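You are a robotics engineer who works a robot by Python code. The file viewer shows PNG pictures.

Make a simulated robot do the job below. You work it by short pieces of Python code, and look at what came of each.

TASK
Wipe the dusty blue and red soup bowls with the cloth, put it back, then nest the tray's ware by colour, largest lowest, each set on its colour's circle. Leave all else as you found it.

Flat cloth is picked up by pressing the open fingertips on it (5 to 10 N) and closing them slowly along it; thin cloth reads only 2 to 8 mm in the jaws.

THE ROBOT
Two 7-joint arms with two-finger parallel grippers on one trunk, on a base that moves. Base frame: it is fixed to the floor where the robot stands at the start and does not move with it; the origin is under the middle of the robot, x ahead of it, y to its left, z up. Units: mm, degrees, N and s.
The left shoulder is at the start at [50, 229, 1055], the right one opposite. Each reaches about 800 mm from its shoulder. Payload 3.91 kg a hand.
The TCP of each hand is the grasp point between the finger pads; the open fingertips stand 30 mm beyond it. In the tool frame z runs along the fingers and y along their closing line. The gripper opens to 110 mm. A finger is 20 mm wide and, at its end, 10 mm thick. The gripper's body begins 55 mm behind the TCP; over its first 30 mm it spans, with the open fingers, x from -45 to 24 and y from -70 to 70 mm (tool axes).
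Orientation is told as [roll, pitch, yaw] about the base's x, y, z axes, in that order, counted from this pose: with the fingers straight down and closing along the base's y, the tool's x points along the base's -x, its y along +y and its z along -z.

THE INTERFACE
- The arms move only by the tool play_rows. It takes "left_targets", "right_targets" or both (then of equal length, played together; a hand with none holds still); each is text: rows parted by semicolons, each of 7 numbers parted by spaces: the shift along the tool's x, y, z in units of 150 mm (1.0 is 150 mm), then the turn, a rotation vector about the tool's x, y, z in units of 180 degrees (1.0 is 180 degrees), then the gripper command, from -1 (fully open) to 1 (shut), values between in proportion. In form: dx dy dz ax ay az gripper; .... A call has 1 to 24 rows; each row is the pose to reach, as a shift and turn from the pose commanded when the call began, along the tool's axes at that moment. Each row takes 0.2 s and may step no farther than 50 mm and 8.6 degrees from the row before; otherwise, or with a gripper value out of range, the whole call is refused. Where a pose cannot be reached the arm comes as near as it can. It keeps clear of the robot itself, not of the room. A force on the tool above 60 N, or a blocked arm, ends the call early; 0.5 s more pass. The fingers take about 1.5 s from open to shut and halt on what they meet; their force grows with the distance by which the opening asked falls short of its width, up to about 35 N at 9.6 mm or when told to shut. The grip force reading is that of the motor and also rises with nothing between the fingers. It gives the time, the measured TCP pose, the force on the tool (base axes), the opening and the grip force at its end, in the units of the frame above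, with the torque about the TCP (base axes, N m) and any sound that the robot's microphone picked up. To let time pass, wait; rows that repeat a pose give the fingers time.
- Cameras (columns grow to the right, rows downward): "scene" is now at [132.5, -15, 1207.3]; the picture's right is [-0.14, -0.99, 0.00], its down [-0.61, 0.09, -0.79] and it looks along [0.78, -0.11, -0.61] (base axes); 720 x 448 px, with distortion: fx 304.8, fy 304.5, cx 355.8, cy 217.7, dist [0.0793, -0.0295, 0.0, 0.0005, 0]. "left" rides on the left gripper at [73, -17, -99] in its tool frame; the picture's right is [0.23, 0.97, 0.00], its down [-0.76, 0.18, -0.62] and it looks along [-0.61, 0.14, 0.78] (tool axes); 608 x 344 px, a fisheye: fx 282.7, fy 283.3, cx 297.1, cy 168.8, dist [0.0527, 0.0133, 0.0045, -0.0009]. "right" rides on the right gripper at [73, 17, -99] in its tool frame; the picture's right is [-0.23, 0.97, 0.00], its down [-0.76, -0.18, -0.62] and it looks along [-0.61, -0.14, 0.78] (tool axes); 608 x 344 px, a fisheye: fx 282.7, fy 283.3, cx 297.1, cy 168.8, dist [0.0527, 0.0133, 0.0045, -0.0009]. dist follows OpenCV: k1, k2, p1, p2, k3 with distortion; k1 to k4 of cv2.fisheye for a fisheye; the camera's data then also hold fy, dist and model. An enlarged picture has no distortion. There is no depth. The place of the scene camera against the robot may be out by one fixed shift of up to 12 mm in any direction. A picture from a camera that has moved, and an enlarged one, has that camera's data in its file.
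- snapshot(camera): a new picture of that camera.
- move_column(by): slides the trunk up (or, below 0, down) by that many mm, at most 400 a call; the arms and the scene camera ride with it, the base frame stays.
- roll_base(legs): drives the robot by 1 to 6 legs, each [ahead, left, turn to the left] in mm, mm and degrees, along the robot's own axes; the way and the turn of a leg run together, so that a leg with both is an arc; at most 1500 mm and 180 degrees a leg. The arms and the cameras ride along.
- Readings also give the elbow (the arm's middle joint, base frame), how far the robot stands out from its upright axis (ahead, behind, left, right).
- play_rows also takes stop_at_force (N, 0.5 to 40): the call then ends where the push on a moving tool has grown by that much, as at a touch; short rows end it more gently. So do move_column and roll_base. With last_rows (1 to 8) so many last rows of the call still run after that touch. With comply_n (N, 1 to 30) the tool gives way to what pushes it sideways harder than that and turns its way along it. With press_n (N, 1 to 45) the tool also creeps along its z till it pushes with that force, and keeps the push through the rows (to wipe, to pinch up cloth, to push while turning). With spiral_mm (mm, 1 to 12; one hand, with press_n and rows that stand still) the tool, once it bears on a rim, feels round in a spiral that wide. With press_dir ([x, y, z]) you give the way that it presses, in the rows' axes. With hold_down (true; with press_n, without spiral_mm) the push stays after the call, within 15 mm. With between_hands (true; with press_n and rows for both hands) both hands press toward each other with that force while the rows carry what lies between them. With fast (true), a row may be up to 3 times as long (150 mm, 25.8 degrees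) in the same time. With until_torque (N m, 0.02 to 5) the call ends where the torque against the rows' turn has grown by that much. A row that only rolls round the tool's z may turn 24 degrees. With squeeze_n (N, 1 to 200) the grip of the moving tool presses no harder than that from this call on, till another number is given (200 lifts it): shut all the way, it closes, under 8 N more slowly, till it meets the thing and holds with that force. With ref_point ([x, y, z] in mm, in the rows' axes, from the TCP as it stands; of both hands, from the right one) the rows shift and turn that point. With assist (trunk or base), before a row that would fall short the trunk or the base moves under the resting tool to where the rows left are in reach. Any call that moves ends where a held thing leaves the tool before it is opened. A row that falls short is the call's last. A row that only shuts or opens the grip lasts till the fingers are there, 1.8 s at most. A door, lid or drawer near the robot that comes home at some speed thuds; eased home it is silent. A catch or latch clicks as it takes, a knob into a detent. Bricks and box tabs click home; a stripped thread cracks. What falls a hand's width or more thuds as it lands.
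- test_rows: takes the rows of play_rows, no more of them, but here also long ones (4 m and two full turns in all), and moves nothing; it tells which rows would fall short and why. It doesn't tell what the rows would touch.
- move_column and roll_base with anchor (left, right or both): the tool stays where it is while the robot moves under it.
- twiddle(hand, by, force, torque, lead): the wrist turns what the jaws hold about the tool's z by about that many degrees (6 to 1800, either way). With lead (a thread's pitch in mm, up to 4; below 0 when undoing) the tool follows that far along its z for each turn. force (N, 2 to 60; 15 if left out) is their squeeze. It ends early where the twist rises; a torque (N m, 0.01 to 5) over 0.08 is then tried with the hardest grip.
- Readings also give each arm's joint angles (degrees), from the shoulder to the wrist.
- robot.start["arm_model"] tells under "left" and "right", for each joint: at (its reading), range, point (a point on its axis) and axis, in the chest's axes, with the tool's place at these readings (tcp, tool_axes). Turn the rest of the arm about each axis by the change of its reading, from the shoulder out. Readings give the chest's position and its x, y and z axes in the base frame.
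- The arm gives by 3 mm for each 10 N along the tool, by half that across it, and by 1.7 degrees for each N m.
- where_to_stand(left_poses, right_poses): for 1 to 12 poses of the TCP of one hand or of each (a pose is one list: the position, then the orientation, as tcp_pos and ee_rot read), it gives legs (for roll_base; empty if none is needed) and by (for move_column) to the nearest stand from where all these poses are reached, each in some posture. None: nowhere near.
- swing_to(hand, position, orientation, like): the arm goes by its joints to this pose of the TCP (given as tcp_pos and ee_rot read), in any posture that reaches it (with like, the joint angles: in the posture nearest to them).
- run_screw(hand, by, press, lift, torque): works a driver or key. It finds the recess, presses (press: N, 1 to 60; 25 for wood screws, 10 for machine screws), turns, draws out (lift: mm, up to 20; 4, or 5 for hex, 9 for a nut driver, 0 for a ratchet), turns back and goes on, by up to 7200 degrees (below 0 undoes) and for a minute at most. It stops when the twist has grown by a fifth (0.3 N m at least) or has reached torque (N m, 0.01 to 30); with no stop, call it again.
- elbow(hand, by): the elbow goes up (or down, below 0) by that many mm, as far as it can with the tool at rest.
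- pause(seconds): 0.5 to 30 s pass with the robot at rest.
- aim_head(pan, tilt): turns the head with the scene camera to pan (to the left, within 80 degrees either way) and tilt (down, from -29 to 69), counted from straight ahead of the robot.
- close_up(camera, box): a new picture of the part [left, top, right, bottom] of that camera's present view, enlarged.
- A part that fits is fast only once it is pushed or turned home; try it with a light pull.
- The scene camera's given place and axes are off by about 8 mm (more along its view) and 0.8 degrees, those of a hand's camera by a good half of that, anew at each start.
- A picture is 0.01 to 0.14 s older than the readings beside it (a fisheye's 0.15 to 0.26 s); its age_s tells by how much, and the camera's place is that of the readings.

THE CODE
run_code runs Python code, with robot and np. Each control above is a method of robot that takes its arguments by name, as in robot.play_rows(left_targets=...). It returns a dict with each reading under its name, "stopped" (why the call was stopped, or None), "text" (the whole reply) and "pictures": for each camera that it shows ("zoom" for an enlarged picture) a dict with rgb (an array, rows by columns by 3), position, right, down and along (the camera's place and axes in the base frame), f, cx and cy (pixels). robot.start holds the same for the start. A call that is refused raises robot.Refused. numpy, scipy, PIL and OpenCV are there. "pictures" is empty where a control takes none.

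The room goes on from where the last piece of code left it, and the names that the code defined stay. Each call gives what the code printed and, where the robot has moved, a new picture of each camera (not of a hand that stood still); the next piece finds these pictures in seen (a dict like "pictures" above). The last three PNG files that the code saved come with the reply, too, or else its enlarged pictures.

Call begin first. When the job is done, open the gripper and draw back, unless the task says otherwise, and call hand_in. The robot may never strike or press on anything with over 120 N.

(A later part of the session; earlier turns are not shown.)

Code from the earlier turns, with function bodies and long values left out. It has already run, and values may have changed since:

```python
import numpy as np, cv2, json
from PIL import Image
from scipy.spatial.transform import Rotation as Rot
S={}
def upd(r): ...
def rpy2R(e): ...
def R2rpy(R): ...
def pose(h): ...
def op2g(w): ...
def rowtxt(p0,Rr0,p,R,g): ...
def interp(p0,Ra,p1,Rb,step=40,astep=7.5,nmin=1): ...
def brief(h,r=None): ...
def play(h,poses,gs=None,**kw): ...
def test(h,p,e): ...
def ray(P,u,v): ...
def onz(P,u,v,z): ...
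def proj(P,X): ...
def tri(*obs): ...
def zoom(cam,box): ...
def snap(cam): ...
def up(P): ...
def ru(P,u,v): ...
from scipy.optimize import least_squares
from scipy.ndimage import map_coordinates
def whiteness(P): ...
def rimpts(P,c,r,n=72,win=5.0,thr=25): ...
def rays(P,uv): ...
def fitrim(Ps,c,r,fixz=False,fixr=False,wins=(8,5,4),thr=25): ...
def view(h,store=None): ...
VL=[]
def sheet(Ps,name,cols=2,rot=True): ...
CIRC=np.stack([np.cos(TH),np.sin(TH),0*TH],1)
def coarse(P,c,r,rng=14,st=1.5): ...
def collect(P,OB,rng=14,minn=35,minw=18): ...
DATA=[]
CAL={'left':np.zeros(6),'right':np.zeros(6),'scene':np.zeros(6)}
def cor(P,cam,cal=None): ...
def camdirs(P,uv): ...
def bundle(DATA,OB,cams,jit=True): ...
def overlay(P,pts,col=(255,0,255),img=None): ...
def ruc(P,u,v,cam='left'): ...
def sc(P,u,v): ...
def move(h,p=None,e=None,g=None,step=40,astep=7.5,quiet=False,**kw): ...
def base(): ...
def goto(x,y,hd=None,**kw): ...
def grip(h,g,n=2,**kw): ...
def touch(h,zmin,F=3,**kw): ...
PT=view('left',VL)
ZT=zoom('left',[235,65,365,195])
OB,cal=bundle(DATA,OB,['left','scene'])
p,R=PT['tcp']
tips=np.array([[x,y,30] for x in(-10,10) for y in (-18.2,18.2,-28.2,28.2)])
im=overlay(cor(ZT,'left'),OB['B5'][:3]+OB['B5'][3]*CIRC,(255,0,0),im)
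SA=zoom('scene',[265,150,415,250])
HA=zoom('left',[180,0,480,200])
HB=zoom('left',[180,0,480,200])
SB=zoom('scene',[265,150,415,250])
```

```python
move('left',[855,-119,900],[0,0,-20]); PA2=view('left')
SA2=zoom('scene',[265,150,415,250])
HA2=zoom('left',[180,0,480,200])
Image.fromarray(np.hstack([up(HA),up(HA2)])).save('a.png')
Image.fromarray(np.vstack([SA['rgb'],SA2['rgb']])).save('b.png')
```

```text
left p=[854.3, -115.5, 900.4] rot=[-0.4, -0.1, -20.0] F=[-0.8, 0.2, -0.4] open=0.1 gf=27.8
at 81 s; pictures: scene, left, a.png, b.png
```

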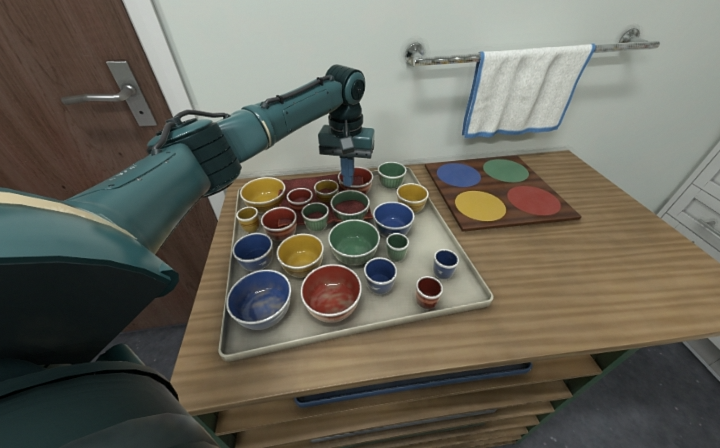

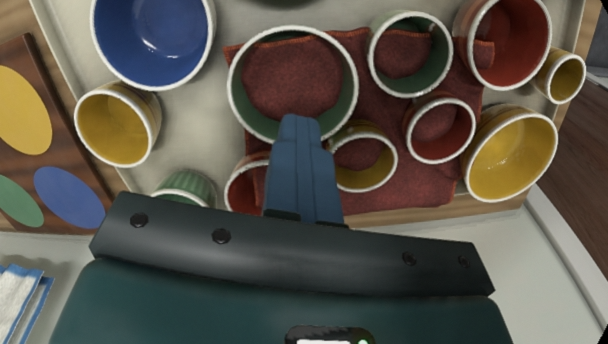

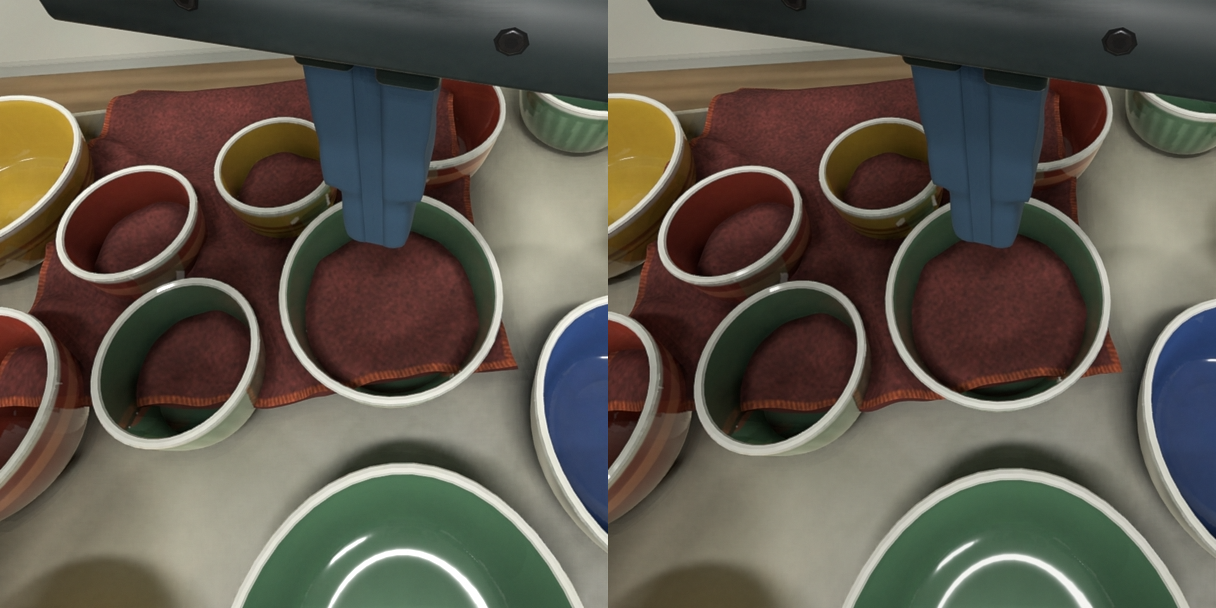

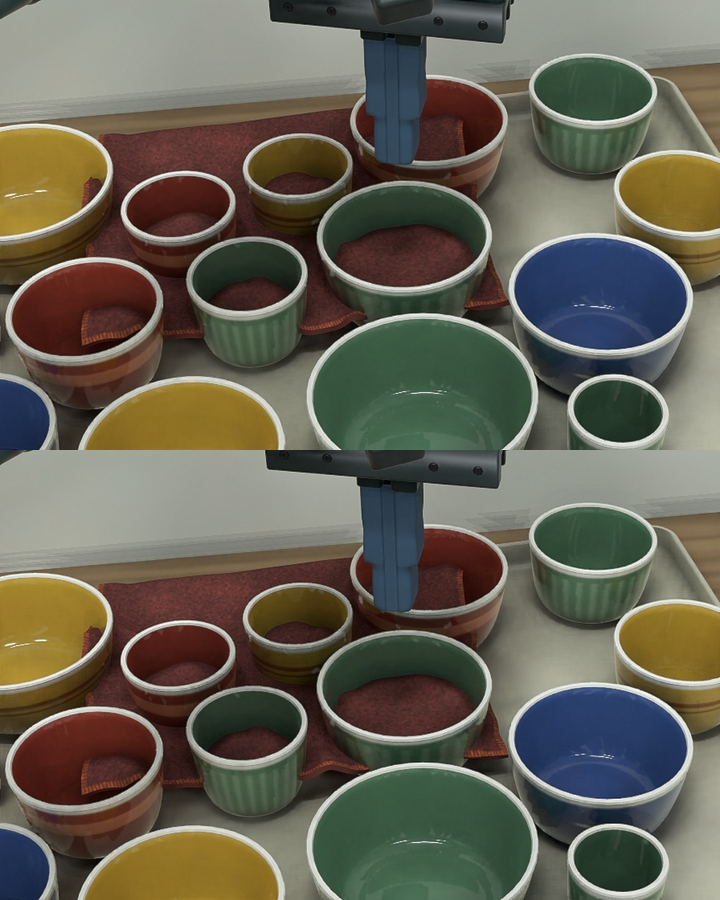

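```python
move('left',[720,-100,1000],[0,0,-45],g=-1.0)
goto(155,-150,-60)
r=upd(robot.aim_head(pan=55,tilt=45))
for p in ([700,-150,950],[700,-150,880],[760,-60,880],[760,-60,950]):
    move('left',p,[0,0,-30]); 
    for i in range(2): upd(robot.pause(seconds=0.5)); print('    ',S['left_tcp_pos'],S['chest position'])
print(S['left_joint angles'],S['left_elbow'],S['stands out'])
```

```text
left p=[720.6, -101.0, 998.8] rot=[0.4, 0.0, -45.1] F=[-0.4, -0.5, -0.1] open=110.1 gf=0.1
base [150.2, -154.3, -60.5] None
left p=[698.3, -151.7, 954.3] rot=[-0.1, 0.2, -30.0] F=[-0.4, 0.2, -0.4] open=110.1 gf=0.0
     [698.5, -152.0, 954.4] [152.3, -150.1, 1152.0]
     [698.5, -152.0, 954.4] [152.2, -150.1, 1152.0]
left p=[699.9, -149.5, 875.8] rot=[-0.2, -0.2, -30.1] F=[0.2, 0.6, 0.5] open=110.1 gf=0.1
     [700.4, -149.0, 875.9] [152.2, -150.0, 1152.0]
     [699.0, -149.2, 875.3] [152.2, -150.1, 1152.0]
left p=[761.3, -61.0, 881.6] rot=[0.1, 0.0, -30.1] F=[0.0, 0.6, -0.3] open=110.1 gf=0.0
     [761.7, -61.3, 881.8] [152.2, -150.1, 1151.6]
     [761.5, -61.4, 881.7] [152.2, -150.1, 1151.6]
left p=[759.7, -59.8, 949.9] rot=[0.2, 0.3, -30.0] F=[-0.2, 0.2, -0.4] open=110.1 gf=0.0
     [759.9, -59.6, 949.6] [152.3, -150.1, 1151.7]
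     [759.8, -59.6, 949.5] [152.2, -150.1, 1151.6]
[50.5, 119.8, -71.2, 109.5, 102.8, -69.1, 21.0] [566.9, 145.4, 1244.2] [328.0, 295.0, 639.0, 585.0]
at 95 s; pictures: scene, right, left
```

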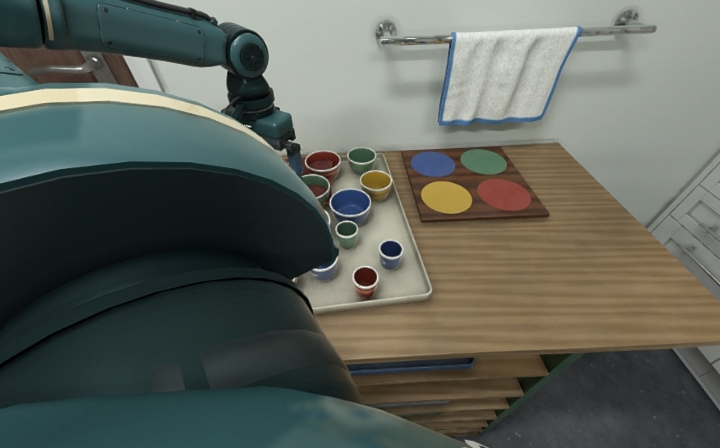

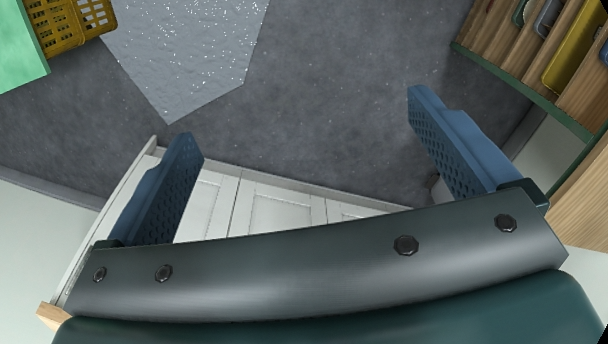

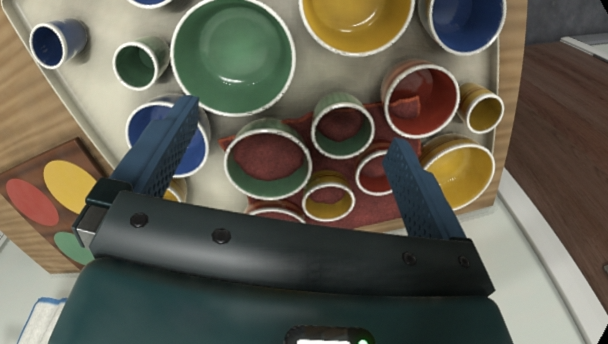

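```python
PR=seen['right']
for uv in [(48,72),(115,25),(55,55)]: print(onz(PR,*uv,0),onz(PR,*uv,700))
ZR=818.0; ZTCP=845.7   # rim height by camera; TCP z when the tips touch a rim on the tray
def fine(h,p,e=None,tol=0.8,n=3):
    p=np.array(p,float)
    for i in range(n):
        pn,Rn=pose(h); Rb=Rn if e is None else (rpy2R(e) if np.ndim(e)==1 else e)
        if np.linalg.norm(pn-p)<tol and np.degrees(Rot.from_matrix(Rn.T@Rb).magnitude())<0.5: break
        if np.linalg.norm(pn-p)>12: print('fine: far off'); return False
        r=play(h,[(p,Rb),(p,Rb)])
        if r['stopped']: brief(h,r); return False
    return True
def clearance(k,yaw,op,c=None,skip=()):
    c=OB[k][:2] if c is None else np.array(c); a=np.radians(yaw); ey=np.array([-np.sin(a),np.cos(a)]); ex=np.array([np.cos(a),np.sin(a)]); m=1e9
    for j,o in OB.items():
        if j==k or j in skip: continue
        d=o[:2]-c; u,v=d@ex,abs(d@ey)
        du=max(abs(u)-10,0); dv=max(op/2-v,v-op/2-11,0)
        m=min(m,np.hypot(du,dv)-o[3]-2.3)
    return m
def opening(k): return min(110,2*(OB[k][3]+2.3)+12)
for k in OB:
    if k[1]!='1': print(k,' '.join('%d:%.0f'%(y,clearance(k,y,opening(k))) for y in range(-90,90,15)))
def locate(h,k,P=None,rng=6,z=None,fixr=True):
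    if P is None: P=view(h)
    Q=cor(P,h); x=OB[k].copy()
    if z is not None: x[2]=z
    c,w=coarse(Q,x[:3],x[3],rng,1.0)
    y,N,e=fitrim([Q],c,x[3],fixz=True,wins=(6,5))
    return y,N,e
```

```text
[-1238.33 -1162.7      0.  ] [-551.01 -783.78  700.  ]
[-842.27 -896.56    0.  ] [-411.48 -690.02  700.  ]
[-1177.63 -1069.96     0.  ] [-529.62 -751.11  700.  ]
B2 -90:-6 -75:3 -60:4 -45:-2 -30:-2 -15:1 0:3 15:-5 30:-5 45:-5 60:-5 75:-5
R2 -90:-1 -75:9 -60:24 -45:35 -30:18 -15:5 0:-2 15:-9 30:-9 45:-3 60:-2 75:-2
G2 -90:-2 -75:-5 -60:-9 -45:-10 -30:-2 -15:1 0:-9 15:-9 30:-7 45:6 60:-2 75:-2
Y2 -90:1 -75:-6 -60:-5 -45:-4 -30:-5 -15:-5 0:-6 15:-6 30:-3 45:-1 60:-2 75:3
B3 -90:6 -75:10 -60:11 -45:1 -30:-6 -15:-5 0:-5 15:2 30:2 45:-4 60:-3 75:-3
R3 -90:6 -75:10 -60:10 -45:0 -30:-5 -15:-5 0:-6 15:-6 30:-2 45:-4 60:-3 75:-3
G3 -90:16 -75:16 -60:17 -45:24 -30:13 -15:3 0:-0 15:-0 30:2 45:12 60:26 75:21
Y3 -90:12 -75:16 -60:17 -45:24 -30:37 -15:31 0:17 15:4 30:-5 45:-5 60:-6 75:0
B4 -90:-2 -75:-3 -60:-3 -45:-1 -30:7 -15:-1 0:-6 15:-5 30:-5 45:-0 60:10 75:4
R4 -90:-3 -75:-8 -60:-7 -45:-7 -30:-6 -15:-6 0:-7 15:-8 30:-9 45:-5 60:2 75:2
G4 -90:-3 -75:-8 -60:-7 -45:-7 -30:1 -15:-5 0:-10 15:-9 30:-9 45:-3 60:8 75:8
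Y4 -90:-1 -75:-9 -60:-9 -45:-10 -30:-7 -15:1 0:-7 15:-9 30:-9 45:-7 60:1 75:10
B5 -90:25 -75:36 -60:37 -45:36 -30:36 -15:36 0:27 15:19 30:15 45:16 60:14 75:18
R5 -90:25 -75:28 -60:22 -45:20 -30:21 -15:20 0:24 15:19 30:15 45:16 60:14 75:18
G5 -90:-6 -75:-5 -60:2 -45:-4 -30:-6 -15:-5 0:-6 15:-2 30:6 45:0 60:-5 75:-5
Y5 -90:-5 -75:-1 -60:2 -45:-4 -30:-5 -15:-5 0:-4 15:2 30:2 45:-4 60:-6 75:-5
at 95 s; pictures: none, as the robot has not moved
```

```python
SAFE=945
def approach(h,k,yaw,pitch=0,hz=35,op=None):
    op=opening(k) if op is None else op
    e=[0,pitch,yaw]; zt=ZTCP+(OB[k][2]-ZR)
    p,_=pose(h)
    if p[2]<SAFE-30: move(h,[p[0],p[1],SAFE],quiet=True)
    r=move(h,[*OB[k][:2],max(SAFE-20,zt+hz)],e,g=op2g(op),quiet=True)
    if r['err']>8: return False
    r=move(h,[*OB[k][:2],zt+hz],e,quiet=True)
    P=view(h); y,N,err=locate(h,k,P); print(k,'seen',y,'N',N,'e %.2f'%err,'shift',(y-OB[k])[[0,1,3]])
    if N<25 or err>0.5 or abs(y[3]-OB[k][3])>1.5: print('poor fit'); return False
    OB[k][:2]=y[:2]; return True
def descend(h,k,yaw,depth,pitch=0):
    e=[0,pitch,yaw]; zt=ZTCP+(OB[k][2]-ZR); c=OB[k][:2]
    move(h,[*c,zt+8],e,quiet=True); fine(h,[*c,zt+8],e)
    p,R=pose(h); r=play(h,interp(p,R,np.array([*c,zt-depth]),rpy2R(e),step=5),stop_at_force=4)
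    if r['stopped']: brief(h,r); return False
    fine(h,[*c,zt-depth],e); return True
def close(h,F=12):
    r=grip(h,1.0,n=2,squeeze_n=F); brief(h,r); return r
ok=approach('left','B3',-67)
if ok: ok=descend('left','B3',-67,14)
if ok: close('left')
```

```text
B3 seen [742.88 105.49 817.74  38.44] N 72 e 0.07 shift [ 0.67  1.2  -0.16]
left p=[744.4, 106.4, 829.8] rot=[-0.3, -0.1, -67.0] F=[-0.2, -0.3, 0.1] open=76.9 gf=10.0
at 105 s; pictures: scene, left
```

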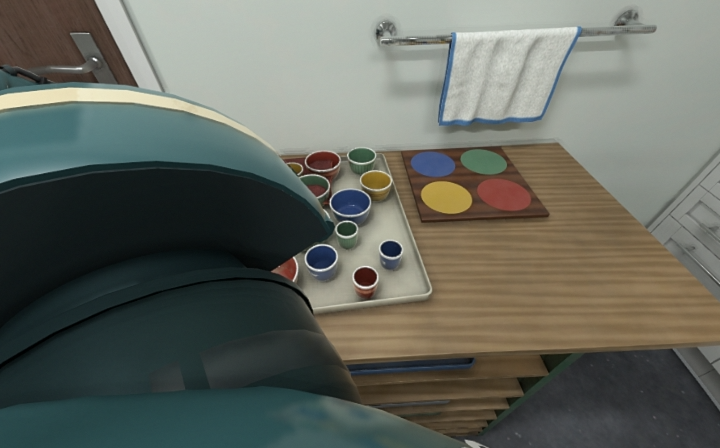

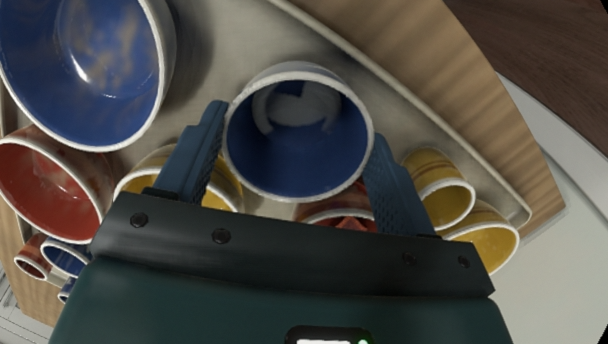

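```python
def rimpts3(P,c,n,r,N=72,win=4.0,thr=25):
    W=whiteness(P); n=np.array(n,float)/np.linalg.norm(n); a=np.cross(n,[0,1,0]); a/=np.linalg.norm(a); b=np.cross(n,a)
    ds=np.linspace(-win,win,41); out=[]
    for t in np.linspace(0,2*np.pi,N,endpoint=False):
        uv=proj(P,np.array(c)+np.outer(r+ds,np.cos(t)*a+np.sin(t)*b))
        if uv.min()<2 or uv[:,0].max()>W.shape[1]-3 or uv[:,1].max()>W.shape[0]-3: continue
        w=map_coordinates(W,[uv[:,1],uv[:,0]],order=1); i=w.argmax(); bs=max(w[:i+1].min(),w[i:].min())
        if w[i]-bs<thr or w[i]<70: continue
        hh=(w[i]+bs)/2; i0=i;i1=i
        while i0>0 and w[i0]>hh:i0-=1
        while i1<40 and w[i1]>hh:i1+=1
        m=(i0+(hh-w[i0])/(w[i0+1]-w[i0]+1e-9)+i1-(hh-w[i1])/(w[i1-1]-w[i1]+1e-9))/2
        out.append([np.interp(m,np.arange(41),uv[:,0]),np.interp(m,np.arange(41),uv[:,1])])
    return np.array(out)
def fit5(Q,c,r,n=(0,0,1),wins=(8,6,5),tiltprior=0.05):
    x=np.array([*c,n[0]/n[2],n[1]/n[2]],float); x0=x.copy(); N=0; e=9
    for win in wins:
        uv=rimpts3(Q,x[:3],[x[3],x[4],1],r,win=win)
        if len(uv)<12: break
        O,D=rays(Q,uv)
        def res(q):
            nn=np.array([q[3],q[4],1]); X=O+D*(((q[:3]-O)@nn)/(D@nn))[:,None]
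            return np.concatenate([np.linalg.norm(X-q[:3],axis=1)-r,tiltprior*np.degrees(q[3:]-x0[3:])])
        s=least_squares(res,x,loss='soft_l1',f_scale=0.3); x=s.x; N=len(uv); e=float(np.median(abs(s.fun)))
    nn=np.array([x[3],x[4],1]); return x[:3],nn/np.linalg.norm(nn),N,e
HELD={}
def inhand(h,k,P=None):
    if P is None: P=view(h)
    p,R=P['tcp']; ct,nt=HELD[h]['c'],HELD[h]['n']
    c,n,N,e=fit5(cor(P,h),p+R@ct,OB[k][3],R@nt)
    print('in hand: offset(base)',c-p,'tilt x,y',np.degrees(n[:2]),'N',N,'e %.2f'%e)
    return R.T@(c-p),R.T@n,N,e
def took(h,k):
    p,R=pose(h); HELD[h]={'k':k,'c':R.T@(OB[k][:3]-p),'n':R.T@np.array([0,0,1.]),'p':p,'R':R}
took('left','B3'); inhand('left','B3')
F0=np.array(S['left_force'])
p,R=pose('left'); move('left',p+[0,0,25],step=8); inhand('left','B3')
move('left',[p[0],p[1],SAFE]); upd(robot.pause(seconds=2)); brief('left'); inhand('left','B3')
```

```text
in hand: offset(base) [  1.62  -1.83 -13.22] tilt x,y [-0.26  1.18] N 68 e 0.16
left p=[744.4, 105.5, 856.6] rot=[-0.3, -0.1, -66.9] F=[-0.4, 0.3, -1.8] open=76.9 gf=9.5
in hand: offset(base) [ -0.02  -0.95 -12.3 ] tilt x,y [0.65 0.72] N 65 e 0.13
left p=[744.9, 106.6, 944.8] rot=[-0.3, -0.1, -67.0] F=[0.1, 0.5, -1.4] open=76.9 gf=9.8
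left p=[744.7, 106.7, 944.7] rot=[-0.3, -0.1, -67.0] F=[-0.3, -0.6, -0.4] open=76.9 gf=9.3
in hand: offset(base) [  0.15  -1.79 -13.72] tilt x,y [0.15 1.19] N 69 e 0.15
at 111 s; pictures: scene, left
```

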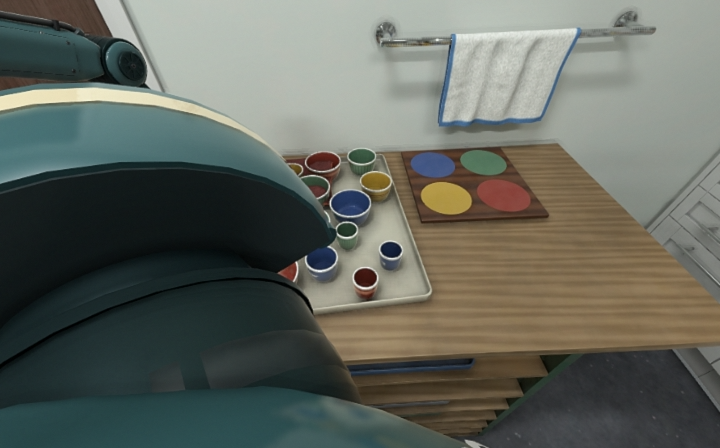

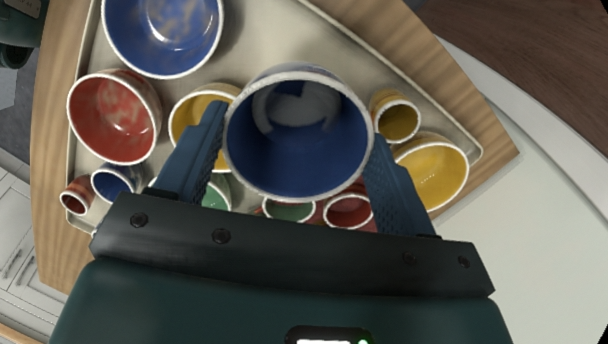

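```python
FLOOR={k:764.4 for k in OB}
def setdown(h,xy,floor,yaw=None,pitch=None,extra=3,F=2.5):
    H=HELD[h]; k=H['k']; p,R=pose(h)
    if yaw is None: R1=H['R']
    else:
        y0=R2rpy(H['R'])[2]; R1=Rot.from_euler('z',yaw-y0,degrees=True).as_matrix()@H['R']
    off=R1@H['c']; zt=H['p'][2]+floor-FLOOR[k]; t=np.array([xy[0]-off[0],xy[1]-off[1],zt])
    r=move(h,[t[0],t[1],SAFE],R1,quiet=True,step=30,astep=6)
    if r['err']>8 or r['stopped']: return False
    r=move(h,t+[0,0,12],R1,quiet=True,step=25)
    if r['err']>8 or r['stopped']: return False
    fine(h,t+[0,0,12],R1,tol=1.2)
    p,R=pose(h); r=play(h,interp(p,R,t-[0,0,extra],R1,step=2.5),stop_at_force=F); brief(h,r)
    print('expected z',round(zt,1))
    return True
def release(h,floor,op=None,up_=SAFE):
    H=HELD[h]; k=H['k']; p,R=pose(h); c=p+R@H['c']
    r=grip(h,op2g(opening(k) if op is None else op),n=2)
    OB[k][:2]=c[:2]; OB[k][2]=ZR+floor-764.4; FLOOR[k]=floor
    p,R=pose(h); move(h,p+[0,0,40],step=10,quiet=True)
    y,N,e=locate(h,k); print(k,'now',y,N,'%.2f'%e)
    if N>25 and e<0.5: OB[k][:2]=y[:2]
    move(h,[p[0],p[1],up_],quiet=True); HELD[h]=None
if setdown('left',(560,-420),760,yaw=-60): release('left',760)
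```

```text
left p=[560.9, -419.3, 824.7] rot=[-0.3, -0.1, -59.9] F=[0.0, 0.6, 0.3] open=76.9 gf=9.6 STOPPED: stopped in row 6 (left hand): the force on the tool changed by as much as was asked; the commanded pose now lies on the row's line, as far along as the tool got
expected z 825.4
B3 now [ 560.8  -419.11  813.6    38.05] 65 0.05
at 124 s; pictures: scene, left
```

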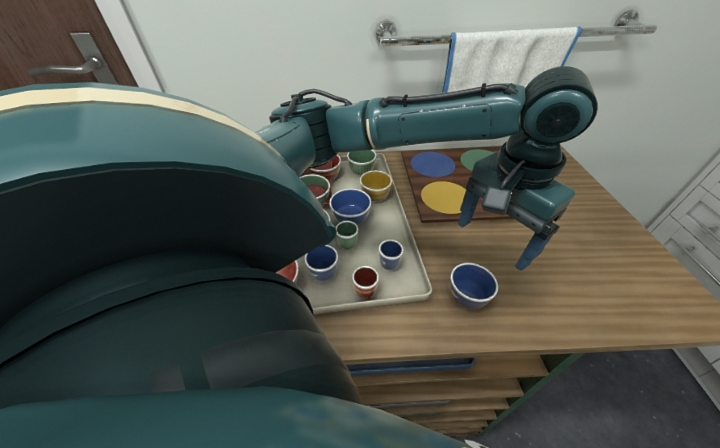

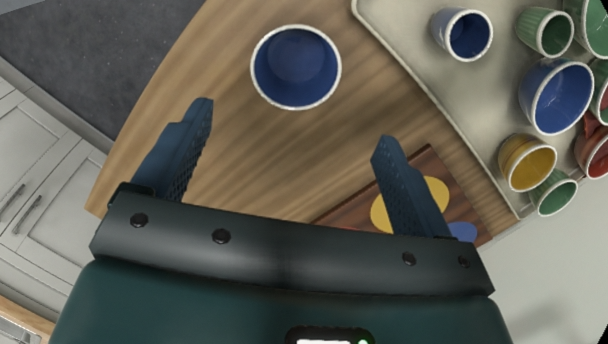

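```python
def bestyaw(k,lo=-100,hi=40,pref=-45,want=8):
    ys=np.arange(lo,hi+1,3); cs=np.array([clearance(k,y,opening(k)) for y in ys])
    sc_=np.minimum(cs,want)-0.01*abs(ys-pref); i=sc_.argmax(); return float(ys[i]),float(cs[i])
def pick(h,k,yaw=None,depth=14,pitch=0,F=12,lift=True):
    if yaw is None: yaw,c=bestyaw(k); print(k,'yaw',yaw,'clear %.1f'%c)
    if not approach(h,k,yaw,pitch): return False
    if not descend(h,k,yaw,depth,pitch): return False
    close(h,F); took(h,k)
    if abs(S[h+'_opening']-2*OB[k][3])>4: print('odd opening'); return False
    if lift:
        p,R=pose(h); move(h,p+[0,0,24],step=8,quiet=True); move(h,[p[0],p[1],SAFE],quiet=True); 
        c,n,N,e=inhand(h,k)
        if N<30 or np.linalg.norm(c-HELD[h]['c'])>6: print('slipped?'); return False
    return True
for k in ('Y5','Y2','B2','G5','R3'): print(k,bestyaw(k))
if pick('left','Y5'):
    if setdown('left',(520,-510),760,yaw=-60): release('left',760)
```

```text
Y5 (23.0, 6.655066387893894)
Y2 (-28.0, 8.205133904756583)
B2 (-67.0, 10.116801474646582)
G5 (32.0, 7.574608039847935)
R3 (-55.0, 8.647266754373454)
Y5 yaw 23.0 clear 6.7
Y5 seen [853.32 125.81 817.83  22.7 ] N 64 e 0.10 shift [ 1.05  0.1  -0.14]
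left p=[853.5, 125.8, 831.7] rot=[0.1, 0.0, 23.0] F=[-0.5, -0.5, 0.3] open=46.6 gf=10.2
in hand: offset(base) [  1.81   0.67 -13.93] tilt x,y [-2.68 -0.44] N 64 e 0.10
left p=[520.6, -509.6, 825.3] rot=[0.2, 0.2, -60.1] F=[0.4, 0.7, -1.0] open=46.6 gf=9.9 STOPPED: stopped in row 7 (left hand): the force on the tool changed by as much as was asked; the commanded pose now lies on the row's line, as far along as the tool got
expected z 827.3
Y5 now [ 521.06 -509.88  813.6    22.58] 72 0.04
at 151 s; pictures: scene, left
```

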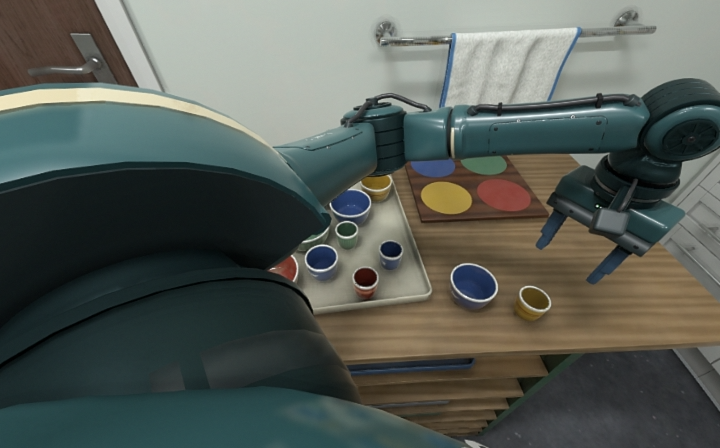

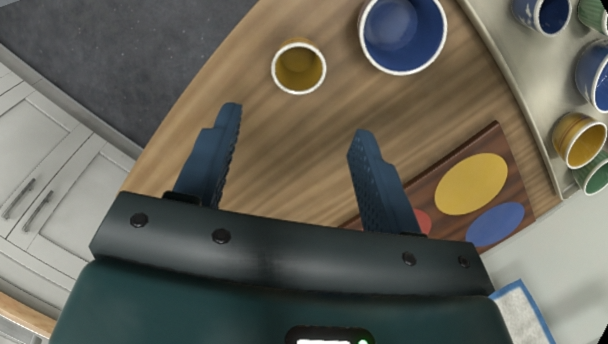

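```python
if pick('left','Y2'):
    if setdown('left',(680,-425),760,yaw=-50): release('left',760)
```

```text
Y2 yaw -28.0 clear 8.2
Y2 seen [714.86   7.76 817.89  46.69] N 72 e 0.07 shift [0.2  1.15 0.17]
left p=[713.7, 7.0, 831.7] rot=[0.1, 0.1, -27.8] F=[0.7, 0.4, -0.2] open=94.7 gf=10.1
in hand: offset(base) [  1.56  -0.71 -14.12] tilt x,y [0.09 0.39] N 68 e 0.07
left p=[678.3, -425.4, 826.9] rot=[0.1, 0.4, -49.8] F=[-0.6, 0.0, -0.4] open=94.7 gf=10.7
expected z 827.3
Y2 now [ 677.98 -425.48  813.6    45.62] 54 0.06
at 177 s; pictures: scene, left
```

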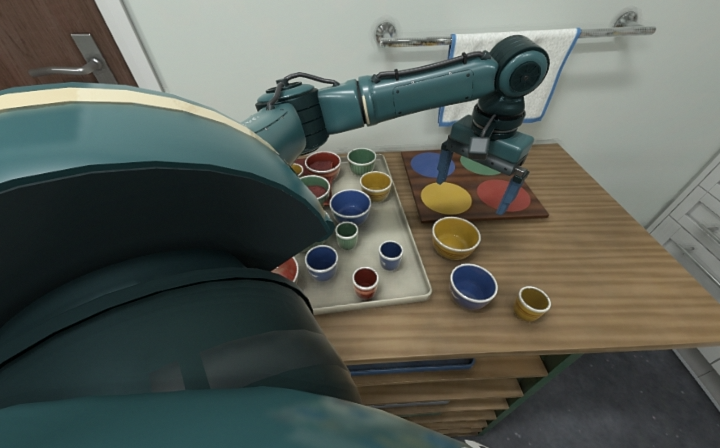

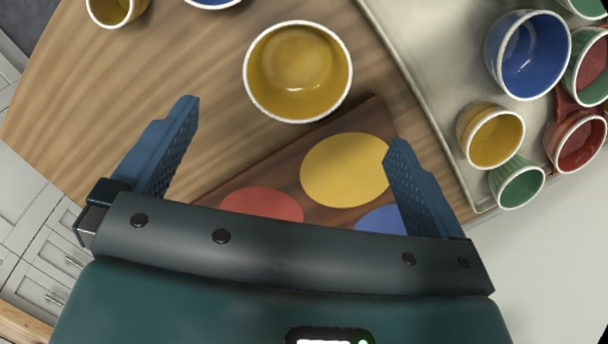

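```python
ENT=['Y1','R3','R4','G4','Y4','G2','R2']
def meanF(h,t=1.0):
    upd(robot.pause(seconds=t)); return np.array(S[h+'_force'])
def survey(h,keys,P=None,rng=8,update=False):
    if P is None: P=view(h)
    for k in keys:
        uv=proj(cor(P,h),OB[k][:3])[0]
        if not(0<uv[0]<608 and 0<uv[1]<230): continue
        y,N,e=locate(h,k,P,rng=rng)
        good=N>25 and e<0.4 and abs(y[3]-OB[k][3])<1.5
        print('   ',k,'shift',(y-OB[k])[[0,1,3]],N,'%.2f'%e,'' if good else '?')
        if update and good: OB[k][:2]=y[:2]
if pick('left','R3',yaw=-55,depth=15,F=25,lift=False):
    survey('left',ENT); ims=[zoom('left',[130,20,470,240])]
    p0,R=pose('left'); d=np.array([-0.8,0.6,0]); print(meanF('left',2))
    for s in (4,8,12):
        r=play('left',interp(pose('left')[0],R,p0+d*s+[0,0,0.5],R,step=2),stop_at_force=6); print(s,r['stopped'],pose('left')[0]-p0,meanF('left',2))
        if r['stopped']: break
    survey('left',ENT); ims.append(zoom('left',[130,20,470,240]))
    sheet(ims,'a.png')
```

```text
R3 seen [823.45  53.97 817.74  38.44] N 68 e 0.07 shift [ 0.99  1.28 -0.15]
left p=[822.5, 54.0, 829.9] rot=[0.0, -0.1, -55.2] F=[-0.1, -0.4, 0.1] open=76.6 gf=22.4
    Y1 shift [ 1.16 -1.56  1.06] 33 0.06 
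    R3 shift [ 0.56 -0.89 -0.21] 56 0.04 
    G4 shift [ 2.01 -4.83  4.58] 11 0.03 ?
[0.8 1.6 1.2]
4 None [-1.9  2.9 -0.1] [ 0.4 -0.3 -0.3]
8 None [-5.2  4.2  0.6] [ 1.2 -1.7  0.9]
12 None [-10.    7.5   1. ] [ 0.8 -0.8 -0.9]
    Y1 shift [-2.01 -1.61  0.81] 32 0.12 
    R3 shift [-9.92  6.81 -0.42] 54 0.09
at 200 s; pictures: scene, left, a.png
```

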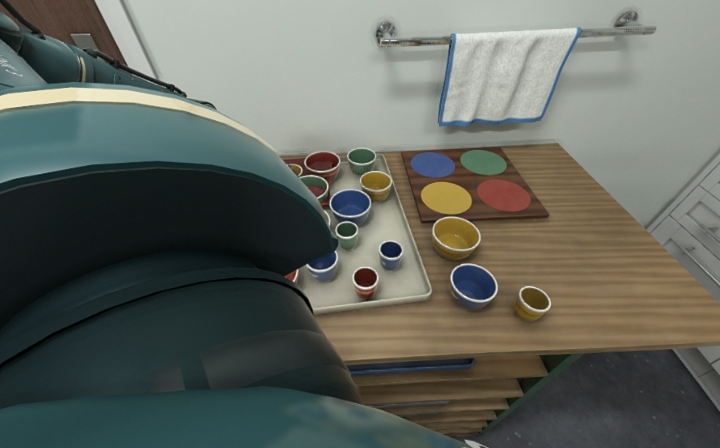

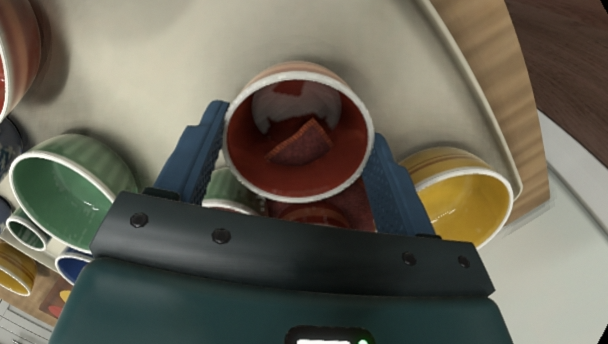

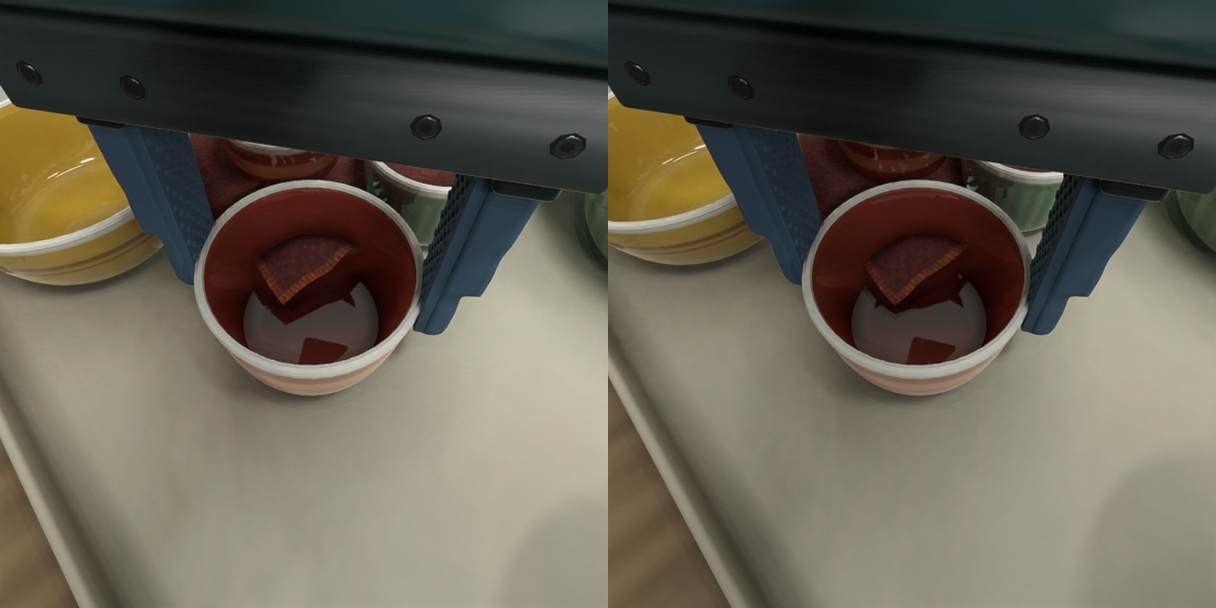

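```python
release('left',764.4)
move('left',[780,-20,960],[0,0,-30]); P=view('left'); survey('left',ENT,P,rng=12,update=True); A=zoom('left',[160,0,520,230])
Image.fromarray(up(A)).save('a.png')
goto(160,30,-42); r=upd(robot.aim_head(pan=35,tilt=40))
```

```text
R3 now [814.1   57.2  818.    38.49] 65 0.09
left p=[780.1, -18.9, 958.9] rot=[0.1, 0.2, -29.8] F=[-0.1, 0.6, -0.6] open=93.6 gf=0.0
    Y1 shift [-3.44 -1.25 -0.17] 40 0.09 
    R3 shift [-0.57 -0.48 -0.01] 72 0.07 
    R4 shift [-8.95  1.12 -0.11] 67 0.05 
    G4 shift [-3.    4.45 -0.14] 72 0.12 
    Y4 shift [-4.56  1.4  -0.05] 72 0.05 
    G2 shift [-1.3   3.14 -0.05] 54 0.19 
    R2 shift [-0.89  0.39  0.5 ] 25 0.13 ?
base [164.2, 36.5, -42.0] None
at 209 s; pictures: scene, right, left, a.png
```

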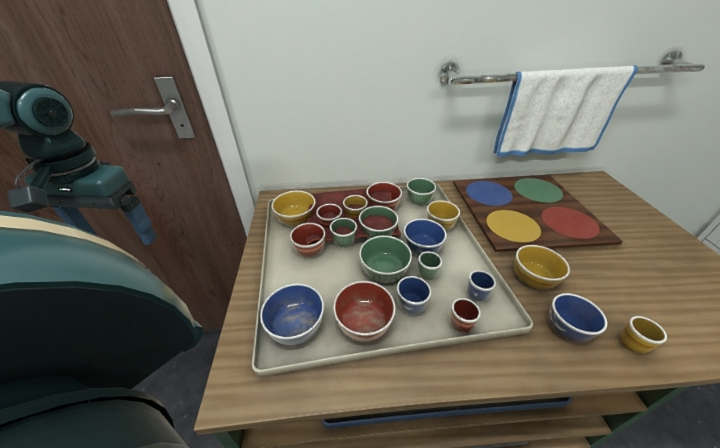

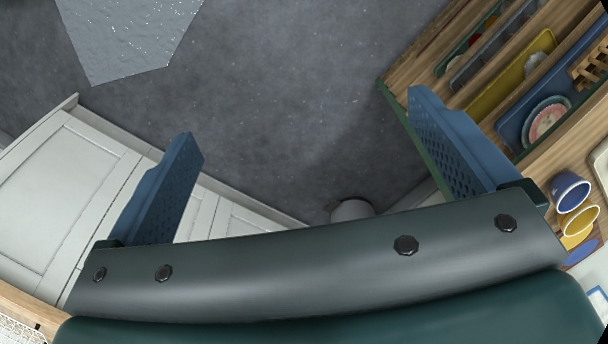

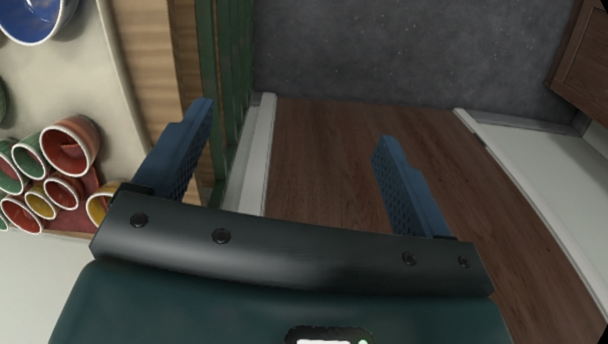

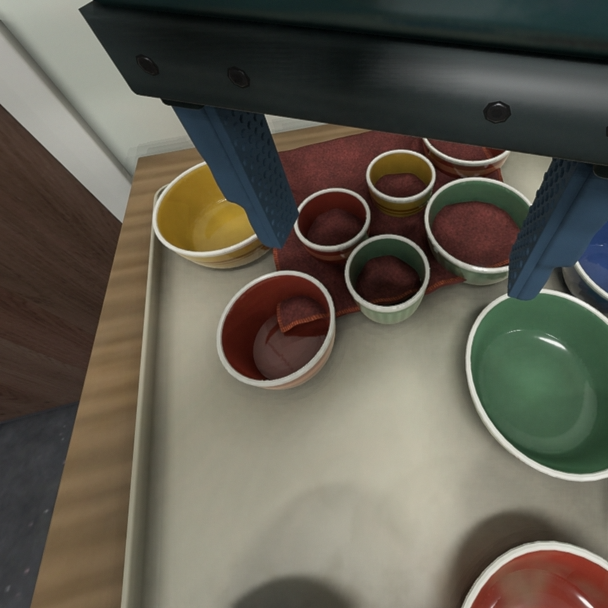

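```python
move('left',[620,60,1020],[0,0,-42])
goto(120,-40,0); r=upd(robot.aim_head(pan=-5,tilt=42))
brief('left'); brief('right')
move('right',[330,-480,960],[0,0,90]); PK=view('right'); print(S['stands out'],S['right_joint angles'])
```

```text
left p=[618.0, 63.3, 1021.9] rot=[0.4, 0.0, -42.2] F=[0.5, -0.3, -0.6] open=93.6 gf=0.1
base [117.2, -38.9, 0.3] None
left p=[437.7, 286.6, 1020.6] rot=[0.2, -0.1, 0.1] F=[-0.7, 0.1, 0.3] open=93.6 gf=0.1
right p=[402.0, -554.5, 981.0] rot=[0.0, 0.0, -0.4] F=[0.3, -0.7, -0.6] open=110.0 gf=0.0
right p=[402.5, -554.1, 982.0] rot=[0.0, 0.0, -0.4] F=[-0.5, -0.1, -0.2] open=110.0 gf=0.0
  !! SHORT by 106.0 mm 90.4 deg ['right hand out of reach, approached as far as the arm can: row 1 (row 1: joint 7 at its end (1 is at the shoulder); short by 8.0 mm and 7.0 degrees)', "right joints allow a turn about the tool's z of: [340.0, 0.0]"]
[367.0, 295.0, 598.0, 584.0] [94.1, 106.1, -90.7, 113.3, -89.7, 93.5, -172.3]
at 217 s; pictures: scene, right, left
```

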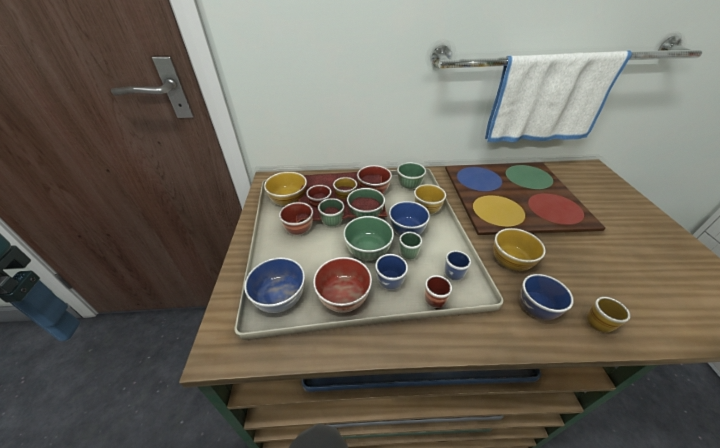

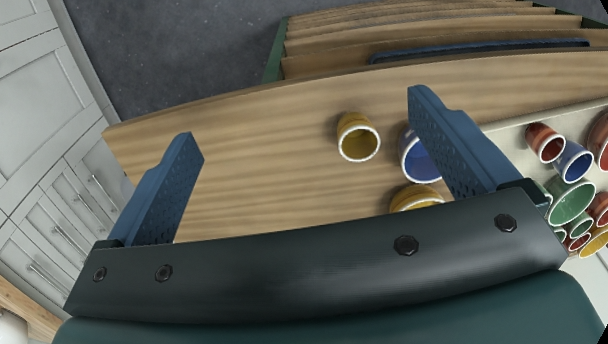

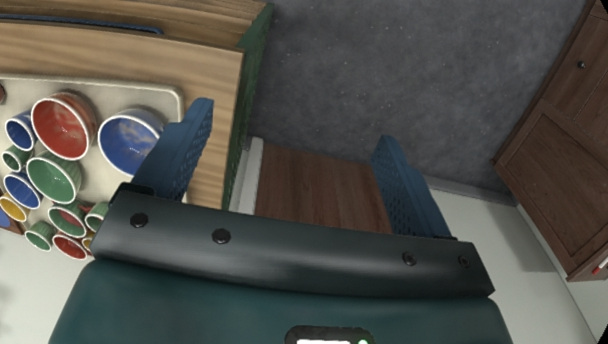

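```python
move('right',[380,-560,1040],[0,0,0])
try:
    r=upd(robot.swing_to(hand='right',position=[380,-560,1040],orientation=[0,0,0],like=[94,106,-90,113,90,-93,8])); print(r['text'])
except robot.Refused as ex: print('refused',ex)
move('left',[350,450,980],[0,0,-90]); PK=view('left')
Image.fromarray(up(zoom('left',[150,0,450,230]))).save('a.png')
```

```text
right p=[396.3, -555.0, 999.9] rot=[0.0, 0.0, -0.4] F=[-0.2, 0.0, -0.3] open=110.0 gf=0.2
  !! SHORT by 43.6 mm 0.4 deg ['right hand out of reach, approached as far as the arm can: row 1 (row 1: joint 7 at its end (1 is at the shoulder); short by 11.0 mm and 0.0 degrees)', "right joints allow a turn about the tool's z of: [340.0, 0.0]"]
time_s: 224.1
left_tcp_pos: [437.8, 286.5, 1020.6]
left_ee_rot: [0.2, -0.1, 0.1]
left_force: [-0.2, 0.1, 0.6]
left_torque: [0.05, -0.01, -0.01]
left_opening: 93.6
left_grasp_force: 0.0
left_joint angles: [44.2, 75.9, -27.6, 130.6, 93.5, -109.8, 49.5]
left_elbow: [238.2, 486.6, 1108.7]
right_tcp_pos: [381.0, -559.8, 1039.4]
right_ee_rot: [0.2, 0.1, -0.1]
right_force: [0.1, 0.6, -0.4]
right_torque: [0.03, -0.01, -0.01]
right_opening: 110.0
right_grasp_force: 0.0
right_joint angles: [89.9, 109.0, -75.7, 113.7, 96.0, -102.9, 5.7]
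right_elbow: [85.7, -571.4, 1160.5]
trunk travel left (down, up): [-378.0, 125.0]
robot x, y, heading: [117.2, -38.9, 0.3]
stands out: [367.0, 295.0, 597.0, 591.0]
chest position: [117.9, -40.8, 1155.2]
chest axes: [[1.0, 0.0029, 0.0], [-0.0029, 1.0, 0.0], [0.0, 0.0, 1.0]]
head pan, tilt: [-4.9, 41.9]
left p=[349.7, 449.3, 977.9] rot=[0.0, -0.3, -89.8] F=[-0.4, 0.4, 0.0] open=93.6 gf=0.0
at 228 s; pictures: scene, right, left, a.png
```

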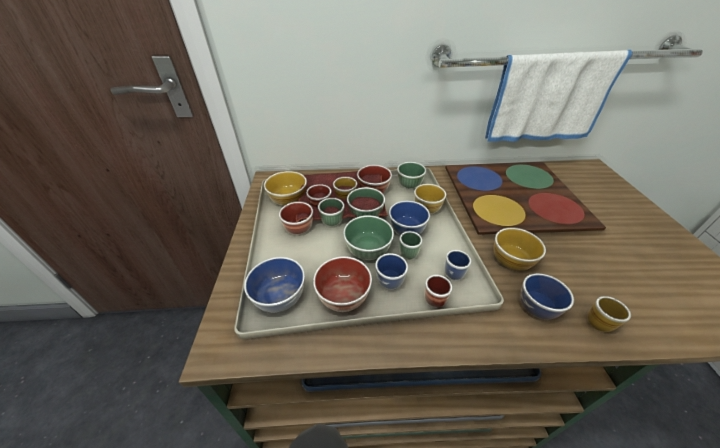

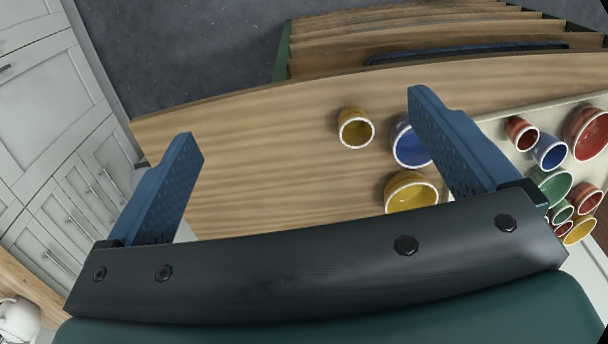

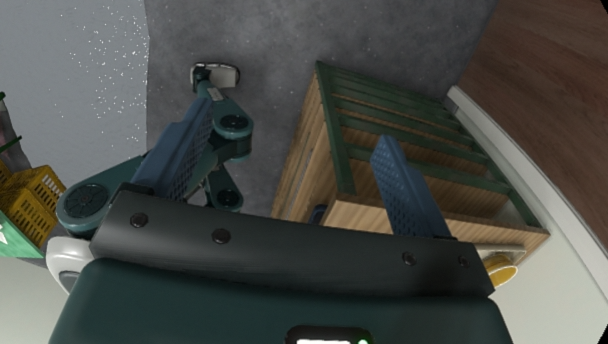

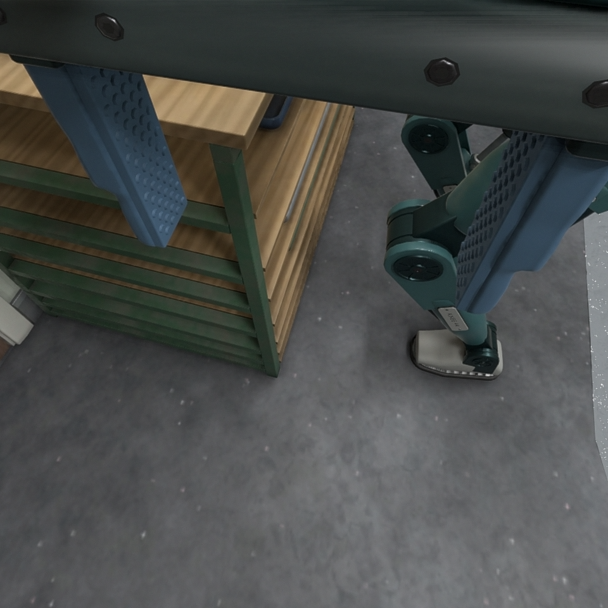

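```python
Q=cor(PK,'left')
print('toe',onz(Q,241,76,20),'leg foot',onz(Q,316,62,0))
for z in (300,400,500): print('knee',onz(Q,254,128,z), onz(Q,245,200,z))
move('left',[400,380,1020],[0,0,0])
goto(215,-60,0)
VR=[]
for p,e in [([600,-330,980],[0,0,0]),([700,-250,980],[0,0,45]),([720,-250,960],[0,0,85]),([740,-150,960],[0,-10,10]),([640,-230,960],[0,0,-50]),([600,-100,1000],[0,0,10]),([700,-170,910],[0,0,20])]:
    r=move('right',p,e); view('right',VR)
sheet(VR[1:],'a.png')
```

```text
toe [213.23 101.23  20.  ] leg foot [489.47 216.45   0.  ]
knee [309.54  46.45 300.  ] [ 321.01 -287.12  300.  ]
knee [312.23 107.82 400.  ] [ 322.24 -183.25  400.  ]
knee [314.92 169.19 500.  ] [323.46 -79.39 500.  ]
left p=[399.2, 381.2, 1021.7] rot=[0.1, 0.3, 0.1] F=[-0.1, 0.2, 0.3] open=93.6 gf=0.1
base [173.2, -57.9, 0.1] stopped in leg 1: the robot was blocked (the scanner: something stands in the base's way); the commanded pose is now the measured one
right p=[598.6, -328.3, 980.4] rot=[0.0, 0.0, -0.1] F=[0.3, 0.6, -0.6] open=110.0 gf=0.1
right p=[699.8, -251.8, 980.9] rot=[0.0, -0.1, 45.1] F=[0.5, 0.2, -0.6] open=110.0 gf=0.1
right p=[721.7, -248.4, 959.2] rot=[0.3, 0.0, 85.1] F=[0.4, -0.3, 0.1] open=110.0 gf=0.1
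right p=[740.4, -149.4, 960.5] rot=[0.0, -10.2, 10.1] F=[0.5, 0.3, 0.3] open=110.0 gf=0.1
right p=[639.7, -229.3, 957.4] rot=[0.0, -0.4, -50.1] F=[0.3, 0.0, -0.7] open=110.0 gf=0.1
right p=[598.4, -98.9, 1000.3] rot=[0.1, 0.1, 10.0] F=[0.0, 0.5, -0.7] open=110.0 gf=0.0
right p=[700.2, -172.3, 908.7] rot=[0.2, 0.4, 20.0] F=[0.5, -0.1, 0.4] open=110.0 gf=0.1
at 251 s; pictures: scene, right, left, a.png
```

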